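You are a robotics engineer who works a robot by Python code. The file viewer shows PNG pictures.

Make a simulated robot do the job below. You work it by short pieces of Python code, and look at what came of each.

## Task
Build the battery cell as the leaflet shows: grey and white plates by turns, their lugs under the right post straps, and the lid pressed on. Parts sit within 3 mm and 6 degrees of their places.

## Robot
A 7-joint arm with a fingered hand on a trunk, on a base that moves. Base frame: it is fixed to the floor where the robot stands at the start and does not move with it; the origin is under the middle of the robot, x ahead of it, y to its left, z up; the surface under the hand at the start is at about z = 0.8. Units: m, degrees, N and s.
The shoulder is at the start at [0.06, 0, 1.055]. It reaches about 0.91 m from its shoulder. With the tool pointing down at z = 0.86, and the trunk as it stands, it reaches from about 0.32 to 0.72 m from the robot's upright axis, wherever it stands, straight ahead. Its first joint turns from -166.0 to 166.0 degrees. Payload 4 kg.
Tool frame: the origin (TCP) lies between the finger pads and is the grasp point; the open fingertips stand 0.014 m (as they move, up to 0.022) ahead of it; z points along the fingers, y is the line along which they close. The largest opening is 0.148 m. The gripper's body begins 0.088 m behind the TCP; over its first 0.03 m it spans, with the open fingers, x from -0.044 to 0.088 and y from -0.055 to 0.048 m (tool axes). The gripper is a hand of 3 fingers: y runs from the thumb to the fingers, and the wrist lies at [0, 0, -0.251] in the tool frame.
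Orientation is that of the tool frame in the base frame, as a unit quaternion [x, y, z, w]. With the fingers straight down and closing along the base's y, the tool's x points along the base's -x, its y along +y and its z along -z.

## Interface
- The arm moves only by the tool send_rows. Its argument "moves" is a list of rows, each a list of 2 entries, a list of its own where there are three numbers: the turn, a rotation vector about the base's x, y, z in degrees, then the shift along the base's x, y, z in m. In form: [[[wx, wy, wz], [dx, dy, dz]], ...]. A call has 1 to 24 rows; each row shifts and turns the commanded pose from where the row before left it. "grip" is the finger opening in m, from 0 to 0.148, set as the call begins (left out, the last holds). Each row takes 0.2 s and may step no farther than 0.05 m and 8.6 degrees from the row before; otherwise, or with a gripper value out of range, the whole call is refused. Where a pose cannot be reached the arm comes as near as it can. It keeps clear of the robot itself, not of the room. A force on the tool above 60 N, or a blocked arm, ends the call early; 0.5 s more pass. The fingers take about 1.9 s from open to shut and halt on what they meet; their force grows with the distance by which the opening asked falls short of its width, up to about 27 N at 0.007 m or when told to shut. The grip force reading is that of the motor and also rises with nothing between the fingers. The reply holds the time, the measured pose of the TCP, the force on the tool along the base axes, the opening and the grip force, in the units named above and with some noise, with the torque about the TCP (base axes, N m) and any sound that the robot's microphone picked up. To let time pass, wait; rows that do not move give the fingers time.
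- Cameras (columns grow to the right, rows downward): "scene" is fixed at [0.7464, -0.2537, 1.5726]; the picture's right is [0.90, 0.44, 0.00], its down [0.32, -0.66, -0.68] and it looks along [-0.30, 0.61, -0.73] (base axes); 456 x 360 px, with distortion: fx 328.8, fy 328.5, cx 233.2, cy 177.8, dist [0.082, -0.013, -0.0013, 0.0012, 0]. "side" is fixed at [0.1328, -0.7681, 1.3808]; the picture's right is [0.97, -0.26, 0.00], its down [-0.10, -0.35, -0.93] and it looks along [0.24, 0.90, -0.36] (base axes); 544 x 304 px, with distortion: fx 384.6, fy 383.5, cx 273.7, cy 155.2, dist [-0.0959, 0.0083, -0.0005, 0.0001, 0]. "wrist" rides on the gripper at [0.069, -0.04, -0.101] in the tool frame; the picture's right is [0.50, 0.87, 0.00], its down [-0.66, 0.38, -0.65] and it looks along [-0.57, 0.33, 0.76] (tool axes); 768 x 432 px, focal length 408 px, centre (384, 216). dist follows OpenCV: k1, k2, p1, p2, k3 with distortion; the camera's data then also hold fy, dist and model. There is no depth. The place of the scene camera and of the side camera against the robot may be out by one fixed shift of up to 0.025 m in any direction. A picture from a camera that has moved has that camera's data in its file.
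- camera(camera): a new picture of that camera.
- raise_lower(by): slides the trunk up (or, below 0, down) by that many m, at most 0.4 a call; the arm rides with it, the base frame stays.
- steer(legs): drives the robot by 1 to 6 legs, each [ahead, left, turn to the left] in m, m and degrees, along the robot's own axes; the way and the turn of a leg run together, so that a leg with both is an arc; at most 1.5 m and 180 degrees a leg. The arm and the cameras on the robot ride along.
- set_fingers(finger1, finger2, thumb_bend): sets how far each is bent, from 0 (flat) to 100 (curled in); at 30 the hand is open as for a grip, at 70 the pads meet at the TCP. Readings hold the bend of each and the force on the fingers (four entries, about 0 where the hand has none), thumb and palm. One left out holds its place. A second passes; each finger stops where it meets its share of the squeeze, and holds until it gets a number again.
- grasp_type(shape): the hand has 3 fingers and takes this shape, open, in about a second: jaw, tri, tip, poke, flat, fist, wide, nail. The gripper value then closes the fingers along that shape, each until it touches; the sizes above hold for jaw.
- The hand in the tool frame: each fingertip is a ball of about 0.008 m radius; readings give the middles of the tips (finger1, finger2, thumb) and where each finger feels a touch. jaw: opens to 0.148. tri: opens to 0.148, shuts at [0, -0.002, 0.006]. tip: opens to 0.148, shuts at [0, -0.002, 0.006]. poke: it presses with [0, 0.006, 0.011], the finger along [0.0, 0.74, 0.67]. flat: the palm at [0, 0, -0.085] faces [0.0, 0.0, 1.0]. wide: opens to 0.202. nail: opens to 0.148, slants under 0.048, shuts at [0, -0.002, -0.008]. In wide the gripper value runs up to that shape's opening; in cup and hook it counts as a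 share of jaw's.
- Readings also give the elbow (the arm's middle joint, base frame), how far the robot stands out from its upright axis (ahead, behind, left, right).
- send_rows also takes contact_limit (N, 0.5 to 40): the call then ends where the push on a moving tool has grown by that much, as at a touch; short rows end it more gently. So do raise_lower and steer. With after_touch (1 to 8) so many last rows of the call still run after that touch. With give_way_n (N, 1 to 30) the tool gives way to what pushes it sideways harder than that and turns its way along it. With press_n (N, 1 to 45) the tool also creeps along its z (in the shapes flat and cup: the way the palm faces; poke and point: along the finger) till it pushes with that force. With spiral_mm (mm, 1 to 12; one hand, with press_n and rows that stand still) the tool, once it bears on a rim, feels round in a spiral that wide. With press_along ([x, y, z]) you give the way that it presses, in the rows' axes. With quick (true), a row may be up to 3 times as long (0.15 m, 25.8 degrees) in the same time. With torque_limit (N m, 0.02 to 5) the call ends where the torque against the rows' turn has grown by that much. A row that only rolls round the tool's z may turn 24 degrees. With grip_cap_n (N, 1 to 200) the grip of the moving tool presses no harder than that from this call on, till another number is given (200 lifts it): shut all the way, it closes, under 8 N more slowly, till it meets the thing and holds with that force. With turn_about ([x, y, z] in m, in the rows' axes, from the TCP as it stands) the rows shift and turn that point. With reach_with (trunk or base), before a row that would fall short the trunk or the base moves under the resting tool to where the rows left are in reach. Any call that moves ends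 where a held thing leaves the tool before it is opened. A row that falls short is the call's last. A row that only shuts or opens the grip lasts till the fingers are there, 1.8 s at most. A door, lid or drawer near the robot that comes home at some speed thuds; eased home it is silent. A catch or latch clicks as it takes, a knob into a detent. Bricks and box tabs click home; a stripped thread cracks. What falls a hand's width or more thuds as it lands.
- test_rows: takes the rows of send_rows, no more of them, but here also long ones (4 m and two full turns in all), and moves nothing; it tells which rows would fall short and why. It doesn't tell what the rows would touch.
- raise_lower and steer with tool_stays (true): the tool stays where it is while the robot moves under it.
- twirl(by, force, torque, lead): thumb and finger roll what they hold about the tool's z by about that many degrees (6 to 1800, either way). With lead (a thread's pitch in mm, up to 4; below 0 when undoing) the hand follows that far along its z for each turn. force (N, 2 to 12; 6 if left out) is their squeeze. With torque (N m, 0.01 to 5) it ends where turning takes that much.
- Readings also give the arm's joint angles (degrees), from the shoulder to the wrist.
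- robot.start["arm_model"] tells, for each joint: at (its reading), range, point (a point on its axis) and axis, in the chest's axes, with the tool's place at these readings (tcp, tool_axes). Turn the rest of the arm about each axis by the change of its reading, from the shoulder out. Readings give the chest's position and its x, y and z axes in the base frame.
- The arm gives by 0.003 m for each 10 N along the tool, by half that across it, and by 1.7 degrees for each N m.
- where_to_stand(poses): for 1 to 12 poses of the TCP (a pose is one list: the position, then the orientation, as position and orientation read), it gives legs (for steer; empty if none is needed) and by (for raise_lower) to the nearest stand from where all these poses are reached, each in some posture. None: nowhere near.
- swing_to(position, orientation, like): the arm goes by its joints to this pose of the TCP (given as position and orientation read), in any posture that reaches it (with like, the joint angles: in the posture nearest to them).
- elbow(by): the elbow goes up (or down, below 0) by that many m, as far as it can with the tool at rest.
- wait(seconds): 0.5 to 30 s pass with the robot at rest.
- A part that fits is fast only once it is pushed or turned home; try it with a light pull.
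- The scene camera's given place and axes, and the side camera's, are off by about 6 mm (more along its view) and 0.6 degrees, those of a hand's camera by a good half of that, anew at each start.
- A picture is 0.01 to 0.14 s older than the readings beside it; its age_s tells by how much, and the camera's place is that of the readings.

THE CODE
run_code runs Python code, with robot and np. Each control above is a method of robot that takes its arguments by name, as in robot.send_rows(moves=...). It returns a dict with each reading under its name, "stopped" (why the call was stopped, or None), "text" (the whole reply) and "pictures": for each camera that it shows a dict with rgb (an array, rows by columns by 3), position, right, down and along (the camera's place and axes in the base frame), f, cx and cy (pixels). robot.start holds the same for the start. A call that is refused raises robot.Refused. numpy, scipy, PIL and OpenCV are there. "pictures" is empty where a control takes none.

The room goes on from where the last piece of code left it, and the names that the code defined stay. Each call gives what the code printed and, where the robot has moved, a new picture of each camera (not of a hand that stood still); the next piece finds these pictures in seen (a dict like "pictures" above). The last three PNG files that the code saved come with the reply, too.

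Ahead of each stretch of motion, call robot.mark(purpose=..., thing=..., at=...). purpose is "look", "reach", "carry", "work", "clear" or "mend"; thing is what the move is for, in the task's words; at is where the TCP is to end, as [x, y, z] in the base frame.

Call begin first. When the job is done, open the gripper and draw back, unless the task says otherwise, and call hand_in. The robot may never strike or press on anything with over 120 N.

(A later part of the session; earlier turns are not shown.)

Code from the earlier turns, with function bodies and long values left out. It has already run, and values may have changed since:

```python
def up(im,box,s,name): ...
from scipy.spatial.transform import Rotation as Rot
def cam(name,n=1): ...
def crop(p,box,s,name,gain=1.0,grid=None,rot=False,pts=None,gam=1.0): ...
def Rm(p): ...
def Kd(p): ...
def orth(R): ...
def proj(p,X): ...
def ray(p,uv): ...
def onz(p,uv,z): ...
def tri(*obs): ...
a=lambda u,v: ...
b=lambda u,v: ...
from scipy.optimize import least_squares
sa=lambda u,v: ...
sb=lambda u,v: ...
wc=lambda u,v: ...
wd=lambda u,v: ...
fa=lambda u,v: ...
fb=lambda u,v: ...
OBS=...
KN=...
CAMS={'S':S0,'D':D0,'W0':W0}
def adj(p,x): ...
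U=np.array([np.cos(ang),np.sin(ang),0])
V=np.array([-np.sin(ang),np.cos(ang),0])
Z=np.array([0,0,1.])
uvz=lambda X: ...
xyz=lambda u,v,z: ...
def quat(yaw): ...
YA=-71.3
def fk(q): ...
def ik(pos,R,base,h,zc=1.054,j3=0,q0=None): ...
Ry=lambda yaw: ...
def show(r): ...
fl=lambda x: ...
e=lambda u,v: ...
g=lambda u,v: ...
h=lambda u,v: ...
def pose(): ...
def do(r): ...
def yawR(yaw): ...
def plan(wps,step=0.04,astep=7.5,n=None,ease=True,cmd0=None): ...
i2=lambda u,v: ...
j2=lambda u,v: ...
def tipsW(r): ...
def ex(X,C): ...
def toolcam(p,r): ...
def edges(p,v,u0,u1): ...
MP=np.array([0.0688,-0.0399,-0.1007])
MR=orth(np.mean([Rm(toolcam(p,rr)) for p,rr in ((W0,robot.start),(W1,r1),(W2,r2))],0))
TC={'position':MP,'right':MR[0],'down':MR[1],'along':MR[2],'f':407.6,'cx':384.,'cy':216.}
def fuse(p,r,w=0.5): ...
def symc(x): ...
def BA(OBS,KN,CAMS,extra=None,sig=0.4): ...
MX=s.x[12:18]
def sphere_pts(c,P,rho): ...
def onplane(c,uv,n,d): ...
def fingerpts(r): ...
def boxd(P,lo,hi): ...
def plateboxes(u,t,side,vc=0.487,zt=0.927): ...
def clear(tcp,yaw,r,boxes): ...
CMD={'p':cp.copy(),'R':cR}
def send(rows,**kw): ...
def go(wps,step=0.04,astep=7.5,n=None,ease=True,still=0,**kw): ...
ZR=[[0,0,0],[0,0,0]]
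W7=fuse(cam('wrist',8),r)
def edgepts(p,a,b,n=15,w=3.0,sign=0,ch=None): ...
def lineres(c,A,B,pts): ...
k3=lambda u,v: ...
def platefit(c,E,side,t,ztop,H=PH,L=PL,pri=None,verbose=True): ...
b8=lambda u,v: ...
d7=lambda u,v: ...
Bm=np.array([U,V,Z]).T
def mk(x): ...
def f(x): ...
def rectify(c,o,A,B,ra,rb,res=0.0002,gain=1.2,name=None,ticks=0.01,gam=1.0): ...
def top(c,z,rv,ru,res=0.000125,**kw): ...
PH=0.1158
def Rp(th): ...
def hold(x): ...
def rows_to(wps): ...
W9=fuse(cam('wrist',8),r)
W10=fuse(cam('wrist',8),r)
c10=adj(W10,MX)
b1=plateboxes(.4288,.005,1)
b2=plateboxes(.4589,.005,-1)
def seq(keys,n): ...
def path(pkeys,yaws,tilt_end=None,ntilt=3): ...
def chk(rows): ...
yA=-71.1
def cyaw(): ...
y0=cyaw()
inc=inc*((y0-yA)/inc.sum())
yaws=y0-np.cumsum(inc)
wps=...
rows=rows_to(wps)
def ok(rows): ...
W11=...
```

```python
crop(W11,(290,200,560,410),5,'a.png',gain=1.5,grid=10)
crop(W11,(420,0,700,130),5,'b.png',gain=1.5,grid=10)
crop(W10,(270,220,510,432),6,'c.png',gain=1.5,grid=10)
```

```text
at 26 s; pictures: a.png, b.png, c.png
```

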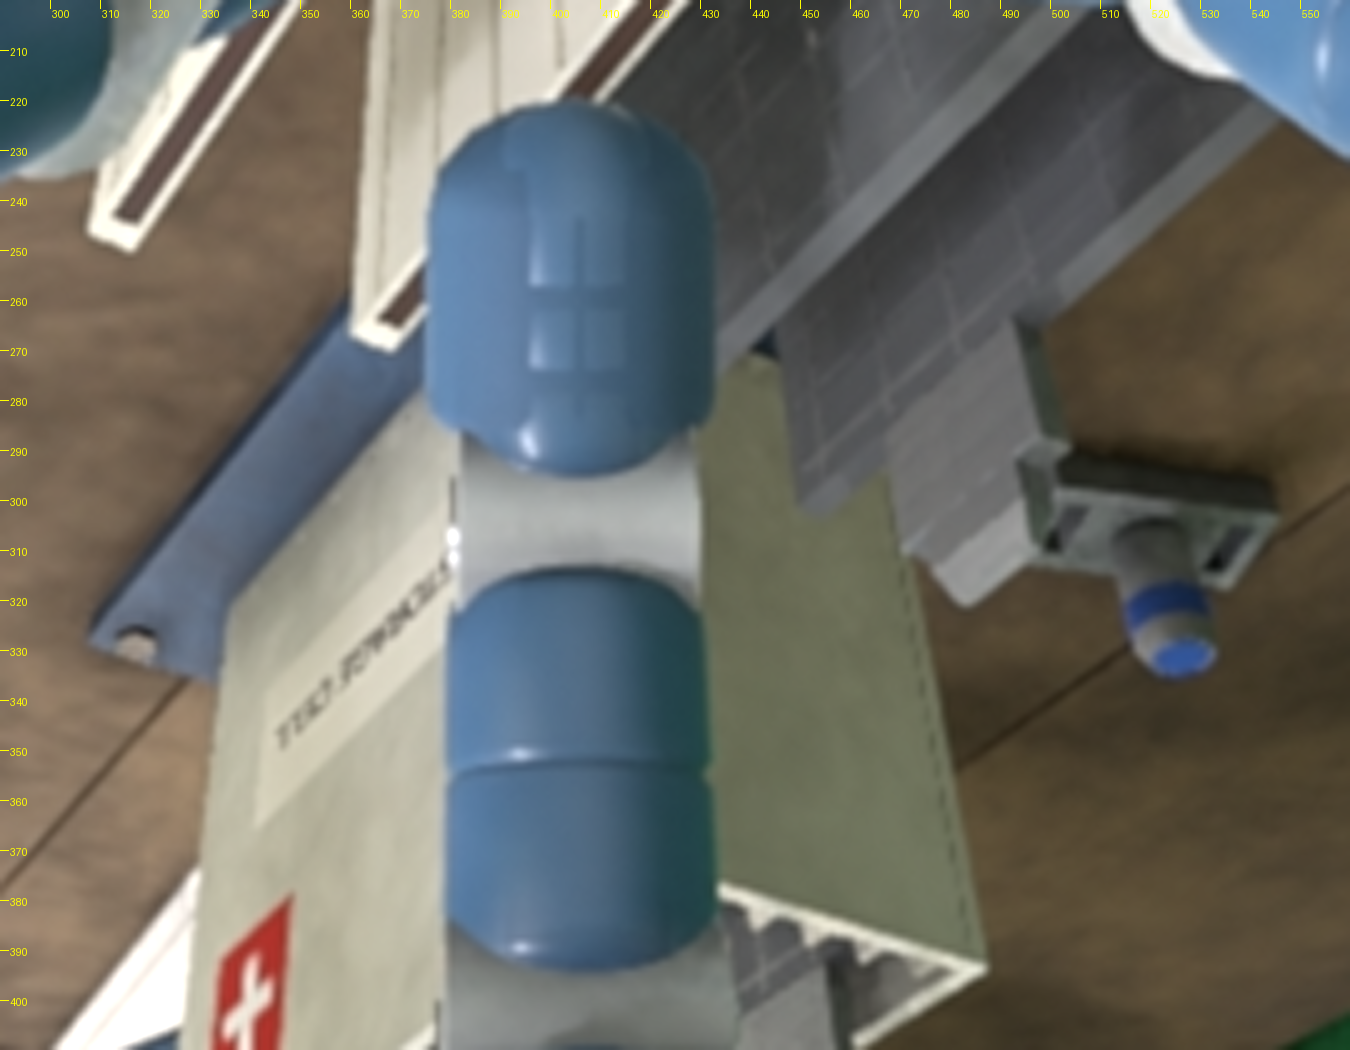

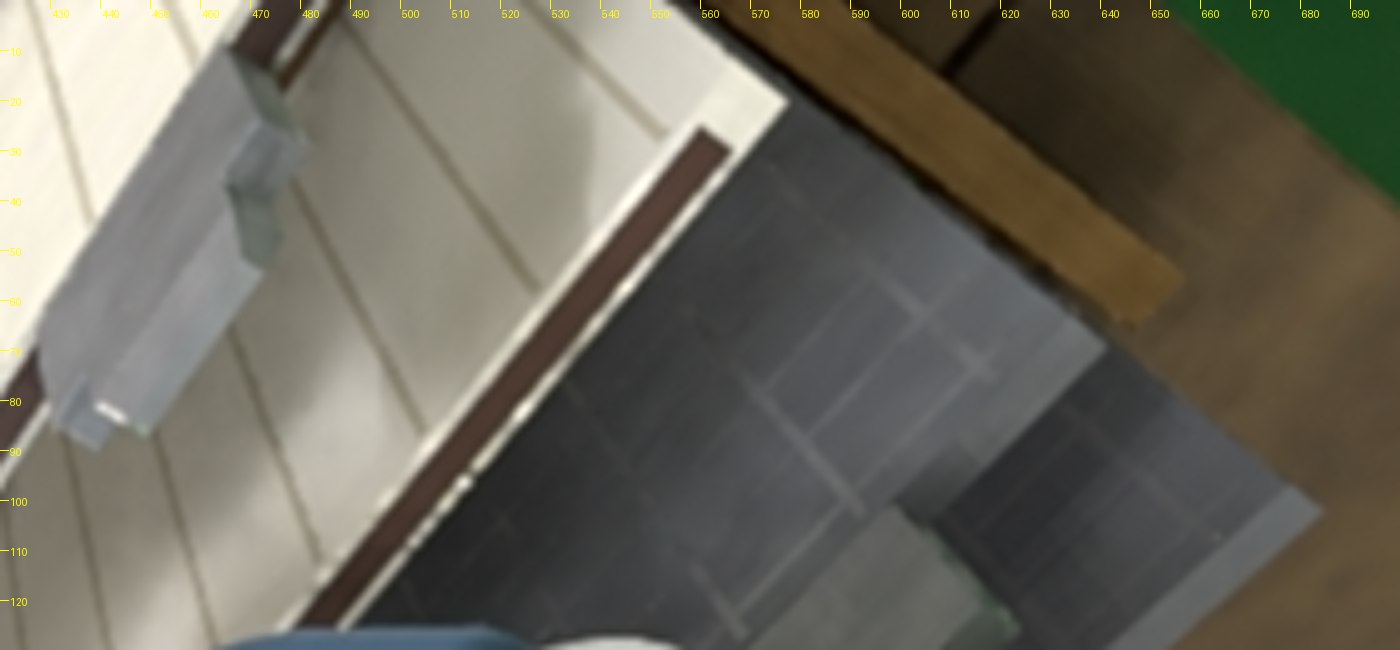

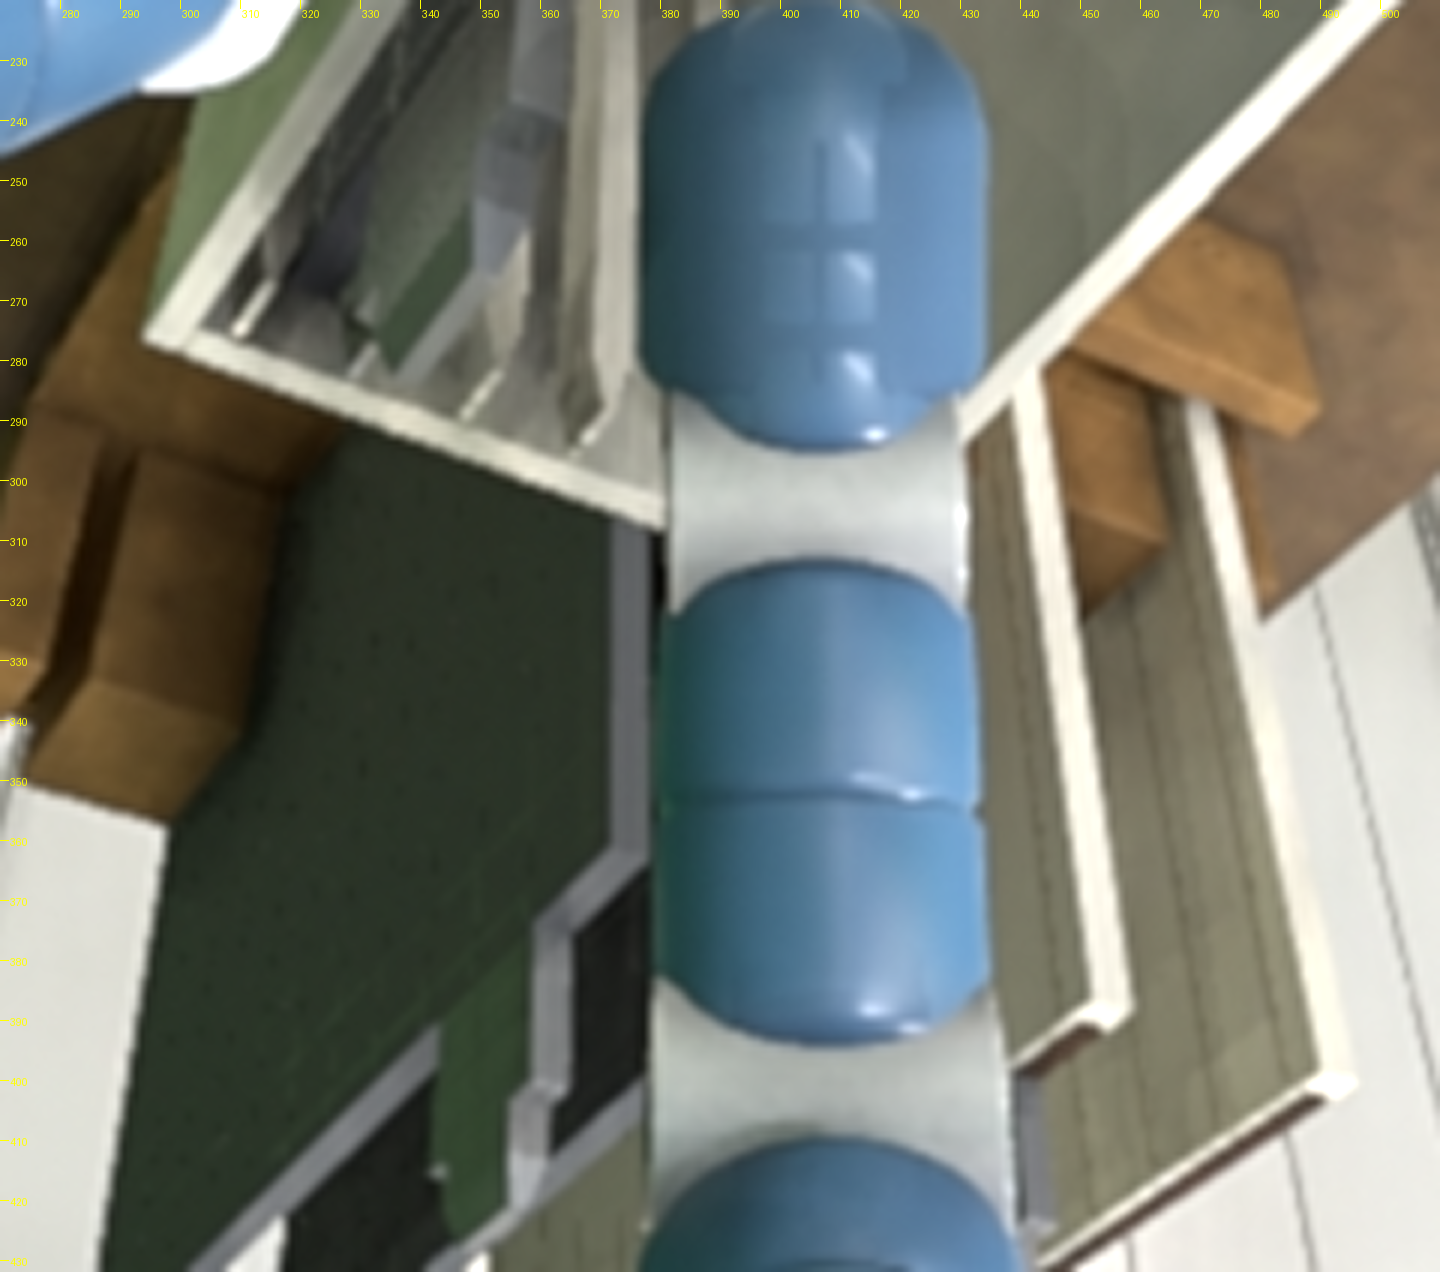

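```python
A11=lambda u,v:(290+u/5,200+v/5); B11=lambda u,v:(420+u/5,v/5); C10=lambda u,v:(270+u/6,220+v/6); B10=lambda u,v:(130+u/10,v/10)
CAMS['W11']=W11; CAMS['W10']=W10; CAMS['W7']=W7
OBS['p1sn'].append(('W11',A11(123,219))); OBS['p2sn'].append(('W11',A11(386,323))); OBS['p2sf'].append(('W11',B11(716,138)))
OBS['p1nb'].append(('W11',A11(131,253))); OBS['p2nb'].append(('W11',A11(391,353)))
OBS['p2fb'].append(('W11',B11(790,101))); OBS['p4fb'].append(('W11',B11(1325,510))); OBS['p4ff'].append(('W11',B11(1293,484)))
OBS['p1nf']=[('W2',j2(1209,483)),('W11',A11(87,234)),('W10',C10(1357,1083))]; OBS['p2nf']=[('W2',j2(994,303)),('W11',A11(349,337)),('W10',C10(1134,1010))]
OBS['cBL']+=[('W11',A11(992,970)),('W10',C10(141,339)),('W7',(300+224/8,1110/8))]
OBS['blue']+=[('W11',A11(1181,654)),('W10',B10(401,313))]
OBS['boltFR'].append(('W11',A11(136,648))); OBS['plus'].append(('W11',A11(247,1008)))
OBS['cFR']=[o for o in OBS['cFR']]+[('W10',tuple(proj(c10,xyz(.5297,.2059,.9392))[0]))]
OBS['cBR']=[o for o in OBS['cBR'] if o[0]!='S']
OBS['boltBL']=[('W7',(300+173/8,621/8)),('W9',(240+173/3,448/3))]; CAMS['W9']=W9
OBS['cBL'].append(('W9',(240+163/3,821/3)))
def ex(X,C):
    z=[X[n][2] for n in ('cFL','cBL','cFR','cBR')]; z2=[X[n][2] for n in ('p1nb','p2nb','p3nb','p2fb','p2ff','p4fb','p4ff','p1nf','p2nf')]
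    z3=[X[n][2] for n in ('boltFR','boltBR','boltBL')]
    return list((np.array(z)-np.mean(z))/.0002)+list((np.array(z2)-np.mean(z2))/.0002)+list((np.array(z3)-np.mean(z3))/.0003)
s,C,X=BA(OBS,KN,CAMS,ex)
print(s.x[:18].reshape(3,6),np.sqrt(np.mean(s.fun**2)),np.round(symc(s.x[12:18]),1))
for n in X:
    if n[0] in 'cpbr': print(n,uvz(X[n]),[(c,*np.round(proj(C[c],X[n])[0]-uv,1).tolist()) for c,uv in OBS[n]])
```

```text
mount [-7.1741 -1.2803  1.243   0.0943  0.0068  0.2207] +- [0.3486 1.582  1.8611 0.0891 0.0917 0.078 ]
[[ 0.0632 -0.026   0.1588 -0.0442 -0.0264  0.0315]
 [-0.0081 -0.1048 -0.2239 -0.0032  0.0511  0.0017]
 [ 0.3506  0.0372 -0.6701  0.0126 -0.0447  0.0451]
 [ 0.1303 -0.0732  0.1648  0.0038 -0.0119 -0.0325]
 [-0.0059 -0.7184  0.644  -0.0661 -0.0237 -0.0639]
 [-0.0969  0.4784  0.0561  0.0929  0.0348  0.0255]
 [-0.3069  0.2348 -0.1157  0.0248  0.0174 -0.0113]]
[[ 7.9998 17.4668 -1.328   0.4724 -0.5146 -0.2606]
 [ 2.8018  9.4779 -7.4283 -0.2048 -0.1218  0.1636]
 [-7.1741 -1.2803  1.243   0.0943  0.0068  0.2207]] 0.5149327086281059 [-0.8 -2.1  0.2  3.1 -0.6]
cap [ 0.4522 -0.0623  0.8481] [('S', 0.0, -0.0), ('D', 0.1, -0.1), ('W0', 0.0, -0.0)]
cFL [0.5291 0.3573 0.9386] [('S', -0.1, -0.2), ('D', -0.2, -0.3), ('W1', -0.0, 0.0)]
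cBL [0.5869 0.3572 0.9385] [('S', -0.6, 0.1), ('D', 0.4, -0.1), ('W1', 0.1, -0.1), ('W11', -0.4, 0.1), ('W10', -0.1, -0.1), ('W7', 0.1, 0.1), ('W9', -0.1, 0.1)]
cFR [0.53   0.206  0.9386] [('S', -0.1, 0.8), ('D', 0.1, 0.5), ('W0', 0.2, 0.0), ('W1', -0.6, -0.1), ('W10', -0.0, 0.1)]
cBR [0.5868 0.205  0.9386] [('W0', -0.2, 0.1), ('W1', 0.2, -0.0)]
bFR [0.509  0.1769 0.8024] [('S', 0.2, -0.8), ('D', -0.4, 0.1), ('W0', -0.1, -0.0)]
red [0.8338 0.3899 0.8407] [('S', 0.2, 0.0), ('D', 0.4, -0.6), ('W0', 0.2, -0.3), ('W1', -0.1, 0.1)]
blue [0.6826 0.3286 0.8401] [('S', 0.4, 0.8), ('D', -0.2, 0.3), ('W1', 0.4, 0.2), ('W11', 0.2, 0.2), ('W10', 0.2, -0.1)]
p1l [0.4282 0.5373 0.9494] [('S', -0.2, -0.7), ('D', -0.3, 0.2), ('W1', -0.1, -0.0)]
p3l [0.4922 0.5365 0.9495] [('S', 0.0, -0.2), ('D', -0.1, 0.0), ('W1', -0.0, -0.0)]
p5l [0.5508 0.5316 0.9512] [('S', -0.1, 0.3), ('D', 0.1, 0.1), ('W1', 0.0, 0.0)]
boltFR [0.5174 0.1849 0.8125] [('W0', 0.2, 0.4), ('W1', -0.3, -0.0), ('W11', -0.2, -0.5)]
boltBR [0.5992 0.1849 0.8125] [('W0', -0.0, 0.0), ('W1', 0.0, -0.0)]
plus [0.5295 0.2363 0.9102] [('W0', -0.1, -0.2), ('W1', 0.1, 0.1), ('D', -0.0, -0.2), ('W11', -0.0, 0.1)]
p1sn [0.428  0.4187 0.9266] [('W1', -0.0, 0.1), ('W2', 0.1, -0.0), ('W11', 0.1, -0.1)]
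p1sf [0.4276 0.555  0.9262] [('W1', -0.0, -0.0), ('W2', -0.0, 0.0)]
p2sn [0.4581 0.4186 0.9266] [('W1', 0.2, -0.1), ('W2', 0.1, -0.1), ('W11', 0.3, -0.1)]
p2sf [0.4579 0.5543 0.927 ] [('W1', 0.1, 0.3), ('W2', 0.0, -0.2), ('W11', -0.0, -0.0)]
p1nb [0.4307 0.4145 0.9266] [('W1', 0.1, -0.3), ('W2', -0.1, -0.1), ('W11', 0.0, 0.0)]
p2nb [0.4609 0.4145 0.9265] [('W1', 0.3, -0.5), ('W2', -0.0, -0.0), ('W11', 0.2, 0.2)]
p3nb [0.4932 0.4148 0.9264] [('W1', 0.2, 0.3), ('W2', 0.1, -0.1)]
p2fb [0.4605 0.5584 0.9266] [('W1', -0.2, -0.5), ('W2', -0.2, 0.1), ('W11', -0.1, -0.1)]
p2ff [0.4555 0.5589 0.9264] [('W1', -0.0, 0.3), ('W2', 0.1, 0.0)]
p4fb [0.517  0.5583 0.9266] [('W1', -0.2, -0.3), ('W2', -0.2, 0.1), ('W11', -0.1, -0.1)]
p4ff [0.5134 0.5584 0.9263] [('W1', -0.5, 0.7), ('W2', 0.3, 0.3), ('W11', 0.0, 0.0)]
p1nf [0.4258 0.4146 0.9265] [('W2', -0.3, 0.0), ('W11', -0.1, 0.2), ('W10', 0.2, -0.1)]
p2nf [0.4558 0.4146 0.9265] [('W2', 0.1, 0.0), ('W11', 0.1, -0.1), ('W10', -0.1, 0.1)]
boltBL [0.5992 0.3778 0.8125] [('W7', -0.1, 0.0), ('W9', 0.1, -0.0)]
at 26 s; pictures: none, as the robot has not moved
```

```python
MX=s.x[12:18].copy(); TCc=adj(TC,MX); Sc,Dc=C['S'],C['D']
r=go([(xyz(.4317,.4945,0.9252),yawR(-71.1))],n=4,ease=False,contact_limit=3)
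W12=fuse(cam('wrist',6),r)
if not r['stopped']:
    r=send([ZR],grip=0.0)
W13=fuse(cam('wrist',6),r)
crop(W13,(240,0,640,360),3,'a.png',gain=1.2,grid=20)
```

```text
stopped None; time 28.3; position [0.2502, 0.6082, 0.9253]; orientation [0.582, 0.813, -0.002, 0.0]; ft_force [-0.1, 0.1, -0.8]; moment [0.02, 0.0, -0.02]; finger_gap 0.0275; grasp_force 0.1; finger forces [0.0, 0.1, 0.0, 0.0, 0.0, 0.1]; fingertips [[0.0191, 0.0108, 0.0064], [-0.0181, 0.0105, 0.0056], [-0.0001, -0.022, 0.0054]]; joint angles [-42.7, 26.3, -0.5, 100.4, 0.4, 53.6, 48.4]; robot x, y, heading [0.0194, 0.1567, 25.5]; trunk travel left (down, up) [-0.49, 0.1]; 
uvz [0.432  0.4959 0.9253] yaw -71.2 z [-0.0032 -0.0023 -1.    ]
["joints allow a turn about the tool's z of: [170.0, -270.0]"]
cmd [0.4317 0.4945 0.9252] err mm [0.3 1.4 0.1] deg [-0.13  0.19 -0.1 ] bend [63.0, 63.0, 62.0]
stopped None; time 29.6; position [0.2502, 0.6082, 0.9258]; orientation [0.582, 0.813, -0.002, 0.0]; ft_force [-0.4, 0.2, -0.3]; moment [0.01, -0.01, -0.02]; finger_gap 0.0056; grasp_force 18.3; finger forces [1.0, 0.1, 0.0, 0.0, 1.1, 0.1]; fingertips [[0.0057, 0.0048, 0.0072], [-0.0087, 0.005, 0.0059], [0.0, -0.0144, 0.0066]]; joint angles [-42.7, 26.3, -0.5, 100.4, 0.4, 53.6, 48.4]; robot x, y, heading [0.0194, 0.1567, 25.5]; trunk travel left (down, up) [-0.49, 0.1]; 
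uvz [0.432  0.4959 0.9258] yaw -71.2 z [-0.0032 -0.0023 -1.    ]
['mean force: [0.04, -0.04, -0.22]', 'touch: [[0.0051, -0.0021, 0.0072], -, [0.0003, -0.0072, 0.0063]]', "joints allow a turn about the tool's z of: [170.0, -270.0]"]
cmd [0.4317 0.4945 0.9252] err mm [0.3 1.4 0.6] deg [-0.13  0.19 -0.1 ] bend [70.0, 69.0, 67.0]
at 30 s; pictures: scene, wrist, side, a.png
```

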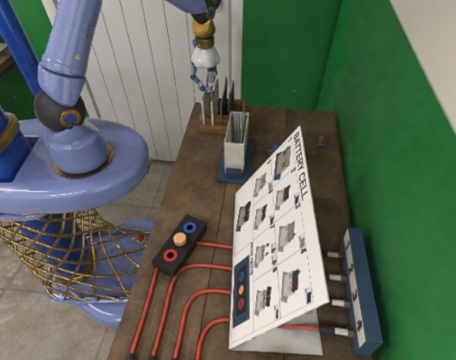

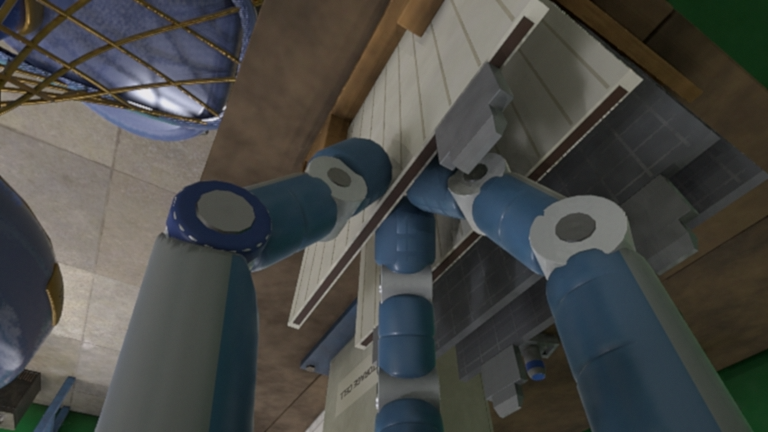

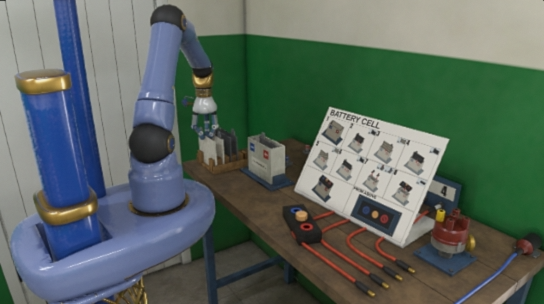

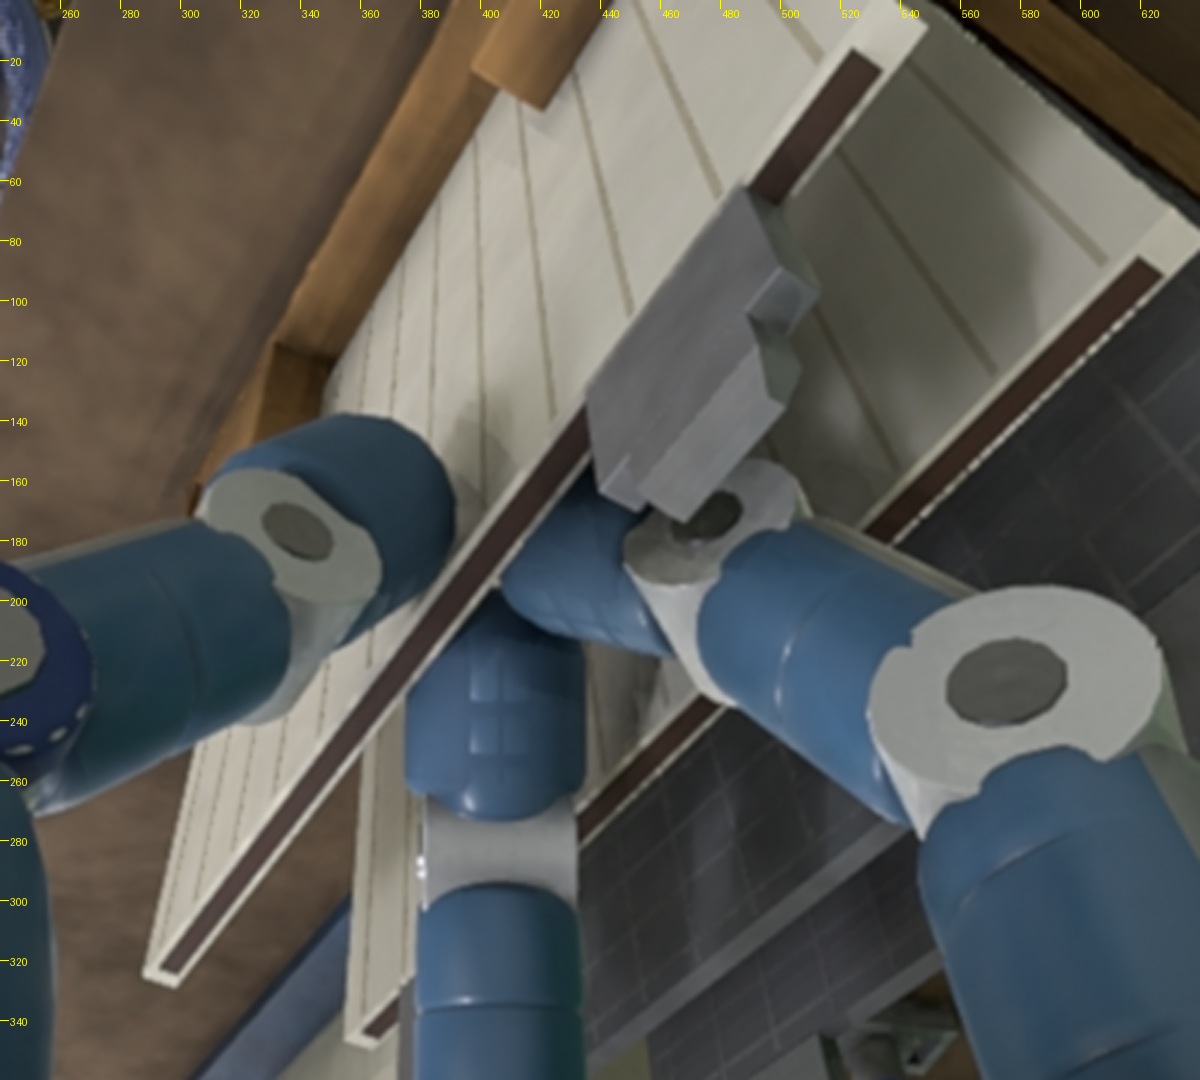

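```python
robot.mark(purpose='carry',thing='white plate',at=fl(xyz(.565,.273,.956)))
dz=[0,0.004,0.010,0.018,0.028,0.036,0.034,0.022,0.008]
r=send([[[0,0,0],[0,0,d]] for d in dz])
W14=fuse(cam('wrist',8),r); D14=cam('side',8)
crop(W14,(240,0,640,360),3,'a.png',gain=1.2,grid=20)
crop(D14,(170,70,260,170),10,'c.png',gain=1.3,grid=10)
```

```text
stopped None; time 31.8; position [0.2499, 0.6069, 1.0848]; orientation [0.585, 0.811, 0.0, -0.001]; ft_force [-0.8, -0.6, -2.9]; moment [0.03, -0.03, 0.01]; finger_gap 0.0052; grasp_force 26.6; finger forces [0.0, 0.1, 0.1, 0.1, 24.3, 0.0]; fingertips [[0.0048, 0.0036, 0.0061], [-0.0055, 0.0044, 0.0045], [0.0002, -0.0111, 0.0056]]; joint angles [-42.5, 17.7, -0.1, 83.6, 0.2, 78.7, 49.1]; robot x, y, heading [0.0194, 0.1567, 25.5]; trunk travel left (down, up) [-0.49, 0.1]; 
uvz [0.4313 0.4947 1.0848] yaw -71.61 z [-0.0012  0.0016 -1.    ]
['touch: [-, -, [-0.0005, -0.0057, 0.0054]]', "joints allow a turn about the tool's z of: [130.0, -230.0]"]
cmd [0.4317 0.4945 1.0852] err mm [-0.4  0.2 -0.4] deg [ 0.09  0.07 -0.51] bend [71.0, 71.0, 68.0]
at 32 s; pictures: scene, wrist, side, a.png, c.png
```

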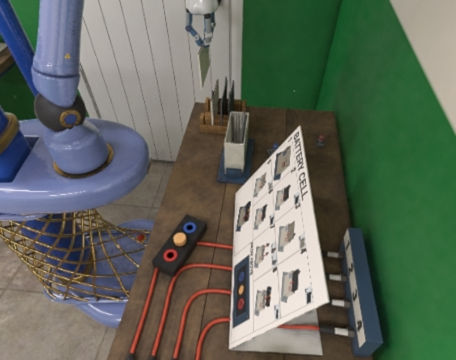

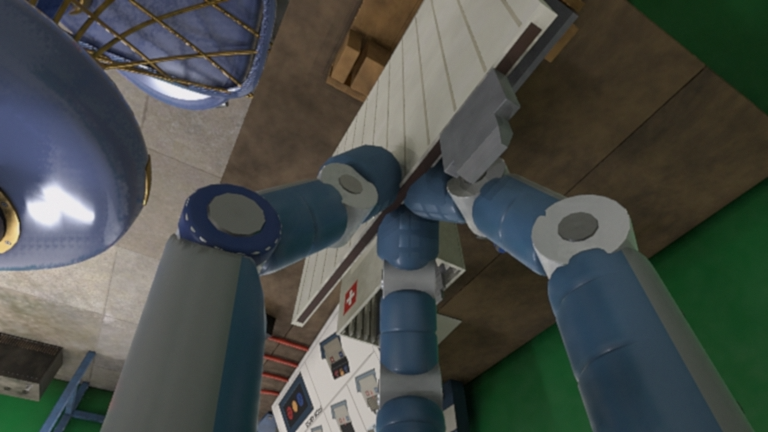

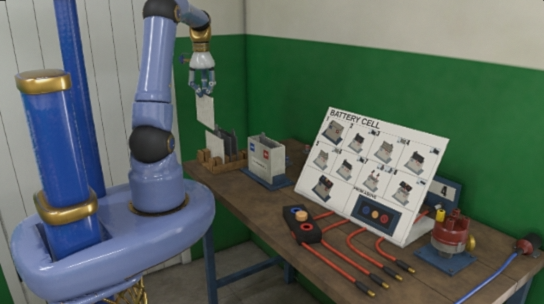

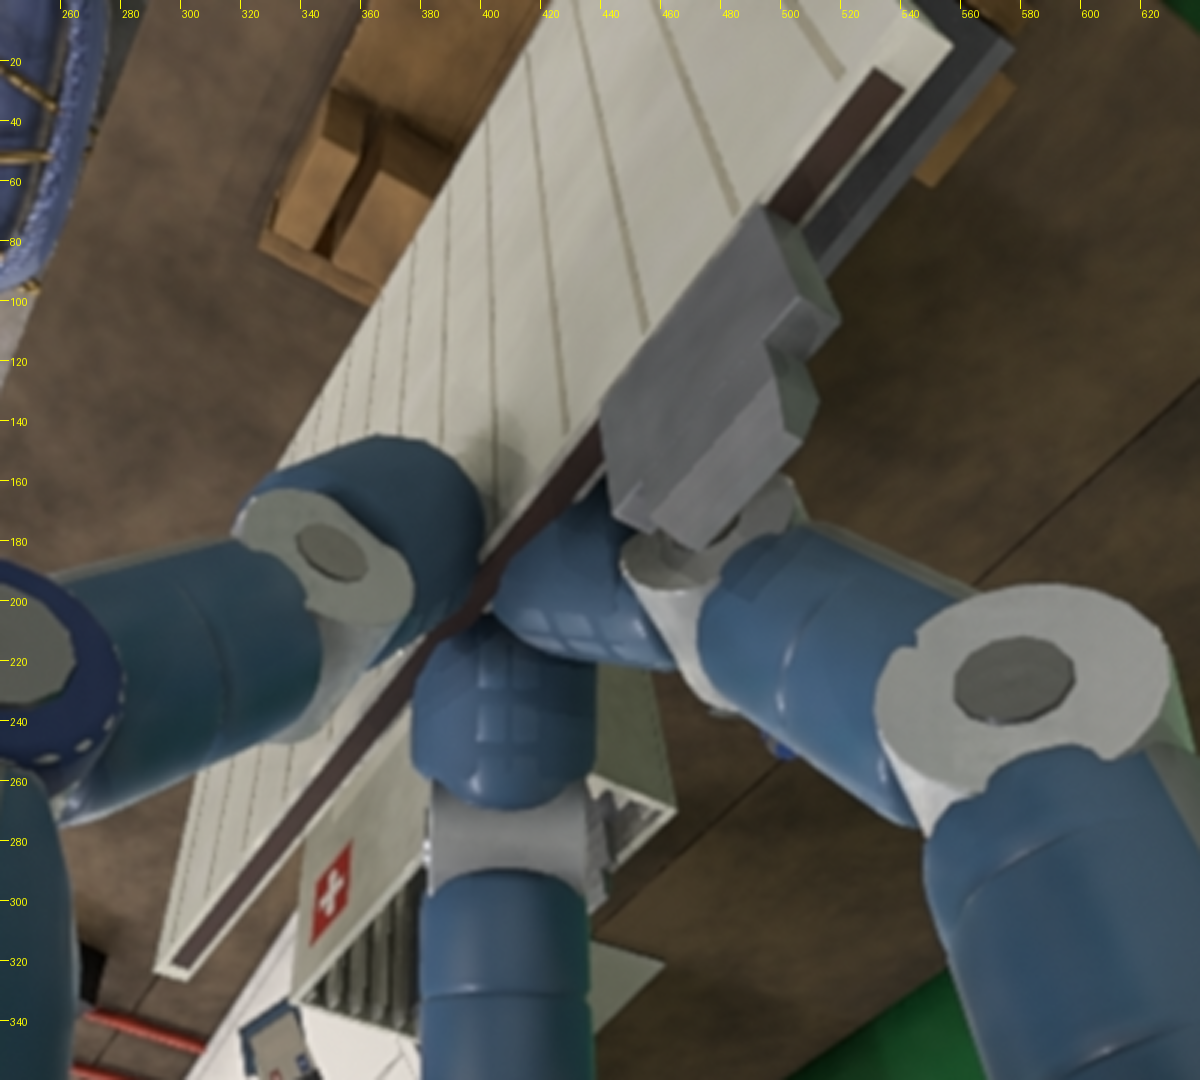

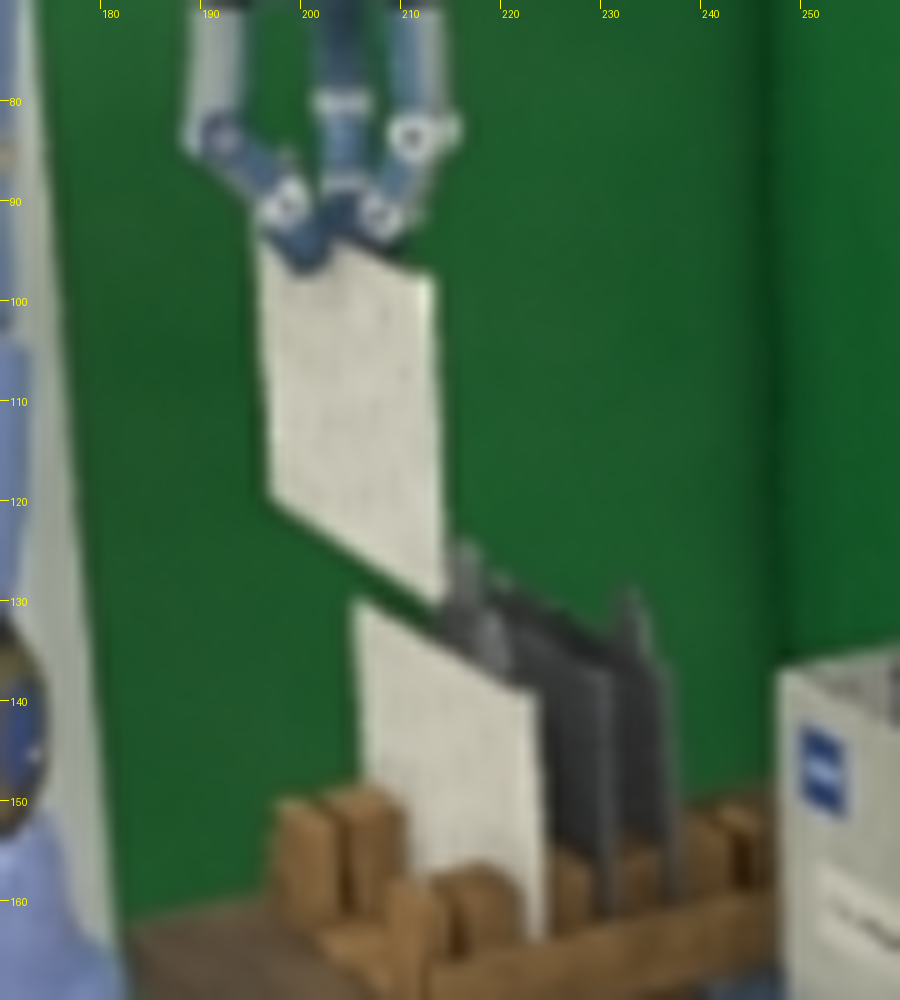

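```python
RP0=np.array([[0,-1,0],[-1,0,0],[0,0,-1.]]).T   # columns: a (to thumb/camera), b (away from camera), up
def pmk(x):
    R=RP0@Rot.from_rotvec(np.radians(x[3:6])).as_matrix(); o=np.array(x[:3])
    return lambda a,b,z:o+R@np.array([a,b,z])
def pfit(p,pts,segs,t,x0=None,name=None,box=(240,0,640,360),gain=1.3,yprior=None):
    """pts: [((a,b,z),uv)]; segs: [((A),(B),pixel a,pixel b)] in plate coordinates"""
    E=[(A,B,edgepts(p,a_,b_,n=max(5,int(np.linalg.norm(np.subtract(a_,b_))/10)),w=2.5)) for A,B,a_,b_ in segs]
    def f(x):
        P=pmk(x); r=[]
        for A,B,Q in E: r+=list(lineres(TCc,P(*A),P(*B),Q)/0.25/np.sqrt(len(Q)/3))
        for A,uv in pts: r+=list((proj(TCc,P(*A))[0]-uv)/.6)
        r+=[x[3]/5,x[4]/5,x[5]/5]
        if yprior is not None: r+=[(x[1]-yprior)/.0005]
        return np.array(r)
    s=least_squares(f,np.array([0,-.003,-.002,0,0,0]) if x0 is None else x0,x_scale=[.001]*3+[1]*3,loss='soft_l1')
    sd=np.sqrt(np.diag(np.linalg.inv(s.jac.T@s.jac))); P=pmk(s.x)
    print('in hand',s.x,'+-',sd,'rms',np.sqrt(np.mean(s.fun**2)).round(2))
    print(' pts',[np.round(proj(TCc,P(*A))[0]-uv,1).tolist() for A,uv in pts]); print(' edges',[np.round(lineres(TCc,P(*A),P(*B),Q)[[0,-1]],1).tolist() for A,B,Q in E])
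    if name: crop(p,box,3,name,gain=gain,grid=20,pts=np.vstack([Q for A,B,Q in E]+[proj(TCc,[P(*A) for A,uv in pts])]))
    return s.x
def pworld(x,pos,R):
    """plate pose in the uvz frame: top middle, rotation about u,v,z; and bottom corners"""
    R=R.as_matrix() if isinstance(R,Rot) else R
    Rw=R@RP0@Rot.from_rotvec(np.radians(x[3:6])).as_matrix()
    if Rw[:,0]@U<0: Rw=Rw@np.diag([-1,-1,1.])
    o=pos+R@x[:3]; th=np.degrees(Rot.from_matrix(Bm.T@Rw).as_rotvec())
    print('top',uvz(o),'rot',th.round(2),'bottom corners',uvz(o+Rw@[0,-.072,-PH]),uvz(o+Rw@[0,.072,-PH]))
    return np.r_[uvz(o),th]
def tpose(p):
    """TCP pose that goes with the fused camera pose of picture p"""
    R=orth(Rm(p)).T@MR; return p['position']-R@MP,R
k4=lambda u,v:(240+u/3,v/3)
t=.005; h2=t/2
def std_segs(h2,bot=None,far=None,tb=None,tf=None,tb2=None,tf2=None):
    o=[]
    if bot: o.append(((h2,-.03,-PH),(h2,.07,-PH),*bot))
    if far: o.append(((h2,.072,0),(h2,.072,-PH),*far))
    for q in (tb,tb2):
        if q: o.append(((h2,-.07,0),(h2,.07,0),*q))
    for q in (tf,tf2):
        if q: o.append(((-h2,-.07,0),(-h2,.07,0),*q))
    return o
pts=[((h2,.072,0),k4(153,972)),((-h2,.072,0),k4(186,983)),((-h2,-.072,0),k4(954,46)),((0,.068,0),k4(181,965)),((0,-.068,0),k4(890,79)),((.002,-.0557,0),k4(760,201)),((.002,-.0557,.0163),k4(801,296)),((.002,-.0341,.0163),k4(613,513))]
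segs=std_segs(h2,bot=(k4(552,8),k4(285,452)),far=(k4(195,782),k4(157,955)),tf=(k4(945,56),k4(812,222)),tf2=(k4(298,845),k4(196,970)))
xh=pfit(W14,pts,segs,t,name='a.png')
xw=pworld(xh,*tpose(W14))
```

```text
in hand [-0.0096 -0.0038 -0.001  -1.4295  0.4408 -0.3169] +- [0.0001 0.0001 0.0003 0.1792 0.0641 0.068 ] rms 1.77
 pts [[0.0, -0.6], [0.1, -0.7], [0.2, -0.3], [-0.1, -1.0], [-0.2, -0.9], [-0.5, 0.7], [-0.5, 0.2], [0.6, 0.1]]
 edges [[0.9, -0.3], [0.1, 0.2], [-0.1, -0.0], [2.0, -0.6]]
top [0.4278 0.4857 1.0856] rot [ 1.56 -0.36 -0.56] bottom corners [0.4278 0.4169 0.9679] [0.4292 0.5608 0.9718]
at 32 s; pictures: a.png
```

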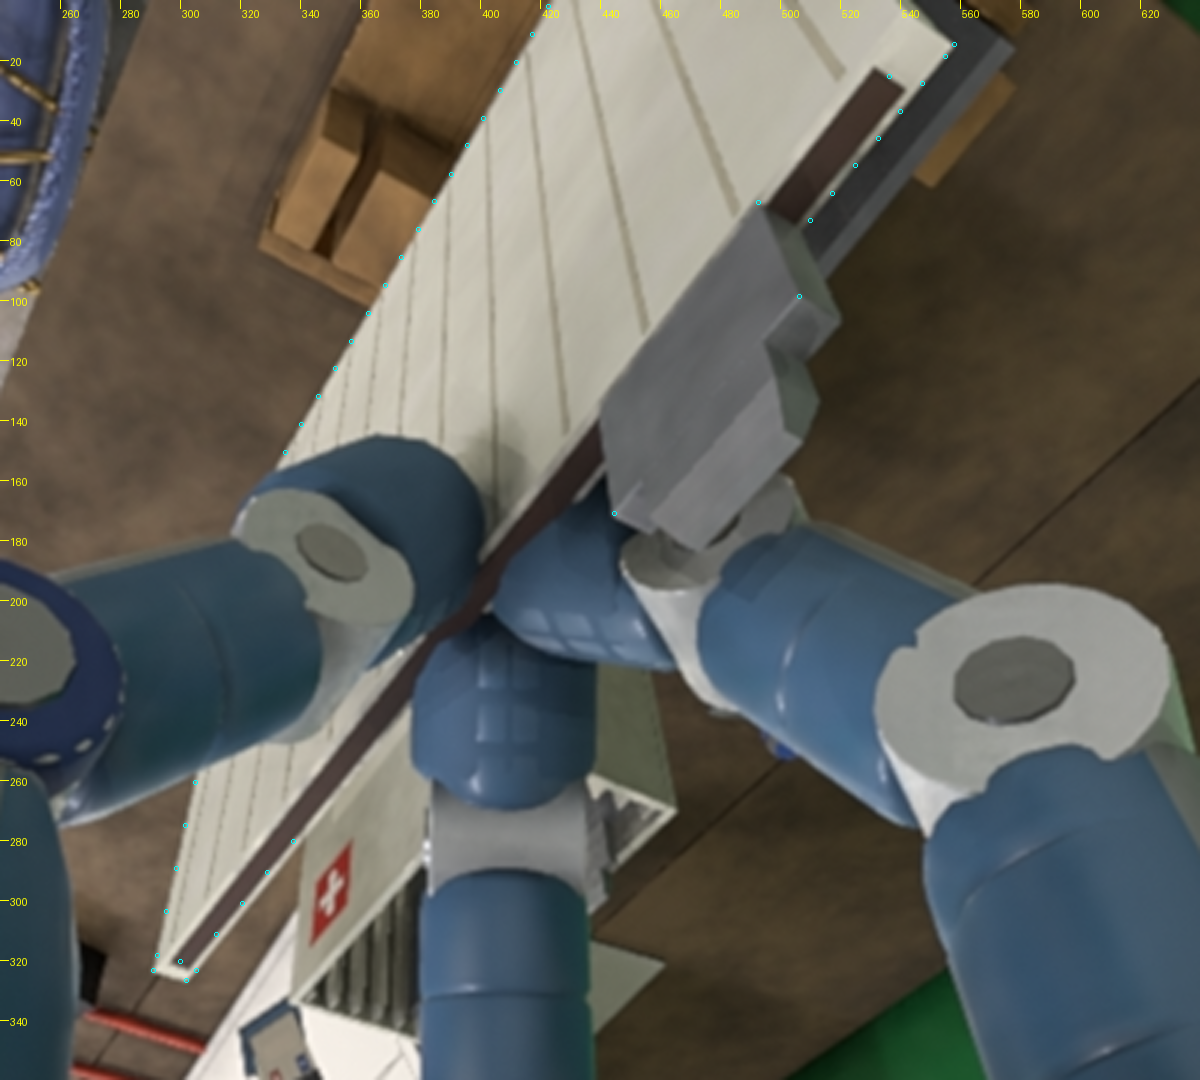

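```python
segs=std_segs(h2,bot=(k4(552,8),k4(285,452)),far=(k4(195,782),k4(157,955)),tf=(k4(945,56),k4(812,222)))
xh=pfit(W14,pts,segs,t)
def tcp_for(xh,turn,u,v,z,th):
    """TCP pose for the plate's bottom middle at u,v,z; turn 'A' or 'B'"""
    Rw=Bm@Rot.from_rotvec(np.radians([th,0,0])).as_matrix()
    if turn=='A': Rw=Rw@np.diag([-1,-1,1.])
    Rh=RP0@Rot.from_rotvec(np.radians(xh[3:6])).as_matrix(); R=Rw@Rh.T
    return xyz(u,v,z)+Rw@[0,0,PH]-R@xh[:3],Rot.from_matrix(R)
def yaw_of(R):
    R=R.as_matrix(); return (np.degrees(np.arctan2(R[1,1],R[0,1]))-90+160)%360-160
def blend(wps,Rend,k=6):
    """fade the end pose's tilt in over the last k rows"""
    tl=(wps[-1][1].inv()*Rend).as_rotvec(); n=len(wps)
    return [(p,R*Rot.from_rotvec(tl*np.clip((i+1-(n-k))/k,0,1))) for i,(p,R) in enumerate(wps)]
pe,Re=tcp_for(xh,'B',.5672,.2798,.968,-2.8); print(uvz(pe),yaw_of(Re))
y0=cyaw(); inc=np.r_[3,6,np.full(20,8.3),6,3]; inc*=(yaw_of(Re)-y0)/inc.sum(); yaws=y0+np.cumsum(inc)
ue=uvz(pe)
wps=blend(path([(3,(.437,.487,1.094)),(12,(.50,.37,1.097)),(21,(ue[0]-.003,ue[1]+.004,1.094)),(24,ue)],yaws),Re,8)
rows=rows_to(wps)
if ok(rows):
    r=send(rows)
    W15=fuse(cam('wrist',8),r); c15=adj(W15,MX); D15=cam('side',8); S15=cam('scene',8)
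    crop(W15,(240,0,640,360),3,'a.png',gain=1.4,grid=20)
    top(c15,.9386,(.37,.25),(.60,.55),name='b.png')
    crop(D15,(230,60,320,170),10,'c.png',gain=1.3,grid=10)
```

```text
in hand [-0.0096 -0.0037 -0.0011 -1.2499  0.3856 -0.2952] +- [0.0001 0.0001 0.0003 0.1548 0.0611 0.0663] rms 0.52
 pts [[0.1, 0.2], [0.1, 0.1], [0.1, -0.3], [-0.0, -0.3], [-0.2, -0.9], [-0.5, 0.8], [-0.2, 0.1], [1.0, 0.1]]
 edges [[0.8, -0.2], [0.0, -0.0], [-0.1, 0.1]]
[0.5636 0.2758 1.0828] 109.00965524853632
0.0182 8.13 24 every row is in reach
stopped None; time 37.0; position [0.4462, 0.4405, 1.0831]; orientation [0.813, -0.582, 0.014, 0.006]; ft_force [0.6, 0.0, -2.7]; moment [-0.01, 0.01, 0.02]; finger_gap 0.0052; grasp_force 26.7; finger forces [0.1, 0.0, 0.0, 0.0, 24.2, 0.0]; fingertips [[0.0048, 0.0036, 0.0061], [-0.0054, 0.0046, 0.0045], [0.0002, -0.0111, 0.0056]]; joint angles [-0.8, 16.7, 12.9, 86.0, -5.5, 77.9, -159.2]; robot x, y, heading [0.0194, 0.1567, 25.5]; trunk travel left (down, up) [-0.49, 0.1]; 
uvz [0.5639 0.2742 1.0831] yaw 108.81 z [ 0.0066 -0.0297 -0.9995]
['touch: [-, -, [-0.0005, -0.0056, 0.0046]]', "joints allow a turn about the tool's z of: [360.0, -10.0]"]
cmd [0.5636 0.2758 1.0828] err mm [ 0.3 -1.6  0.3] deg [-0.15 -0.   -0.2 ] bend [71.0, 71.0, 68.0]
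at 37 s; pictures: scene, wrist, side, a.png, b.png, c.png
```

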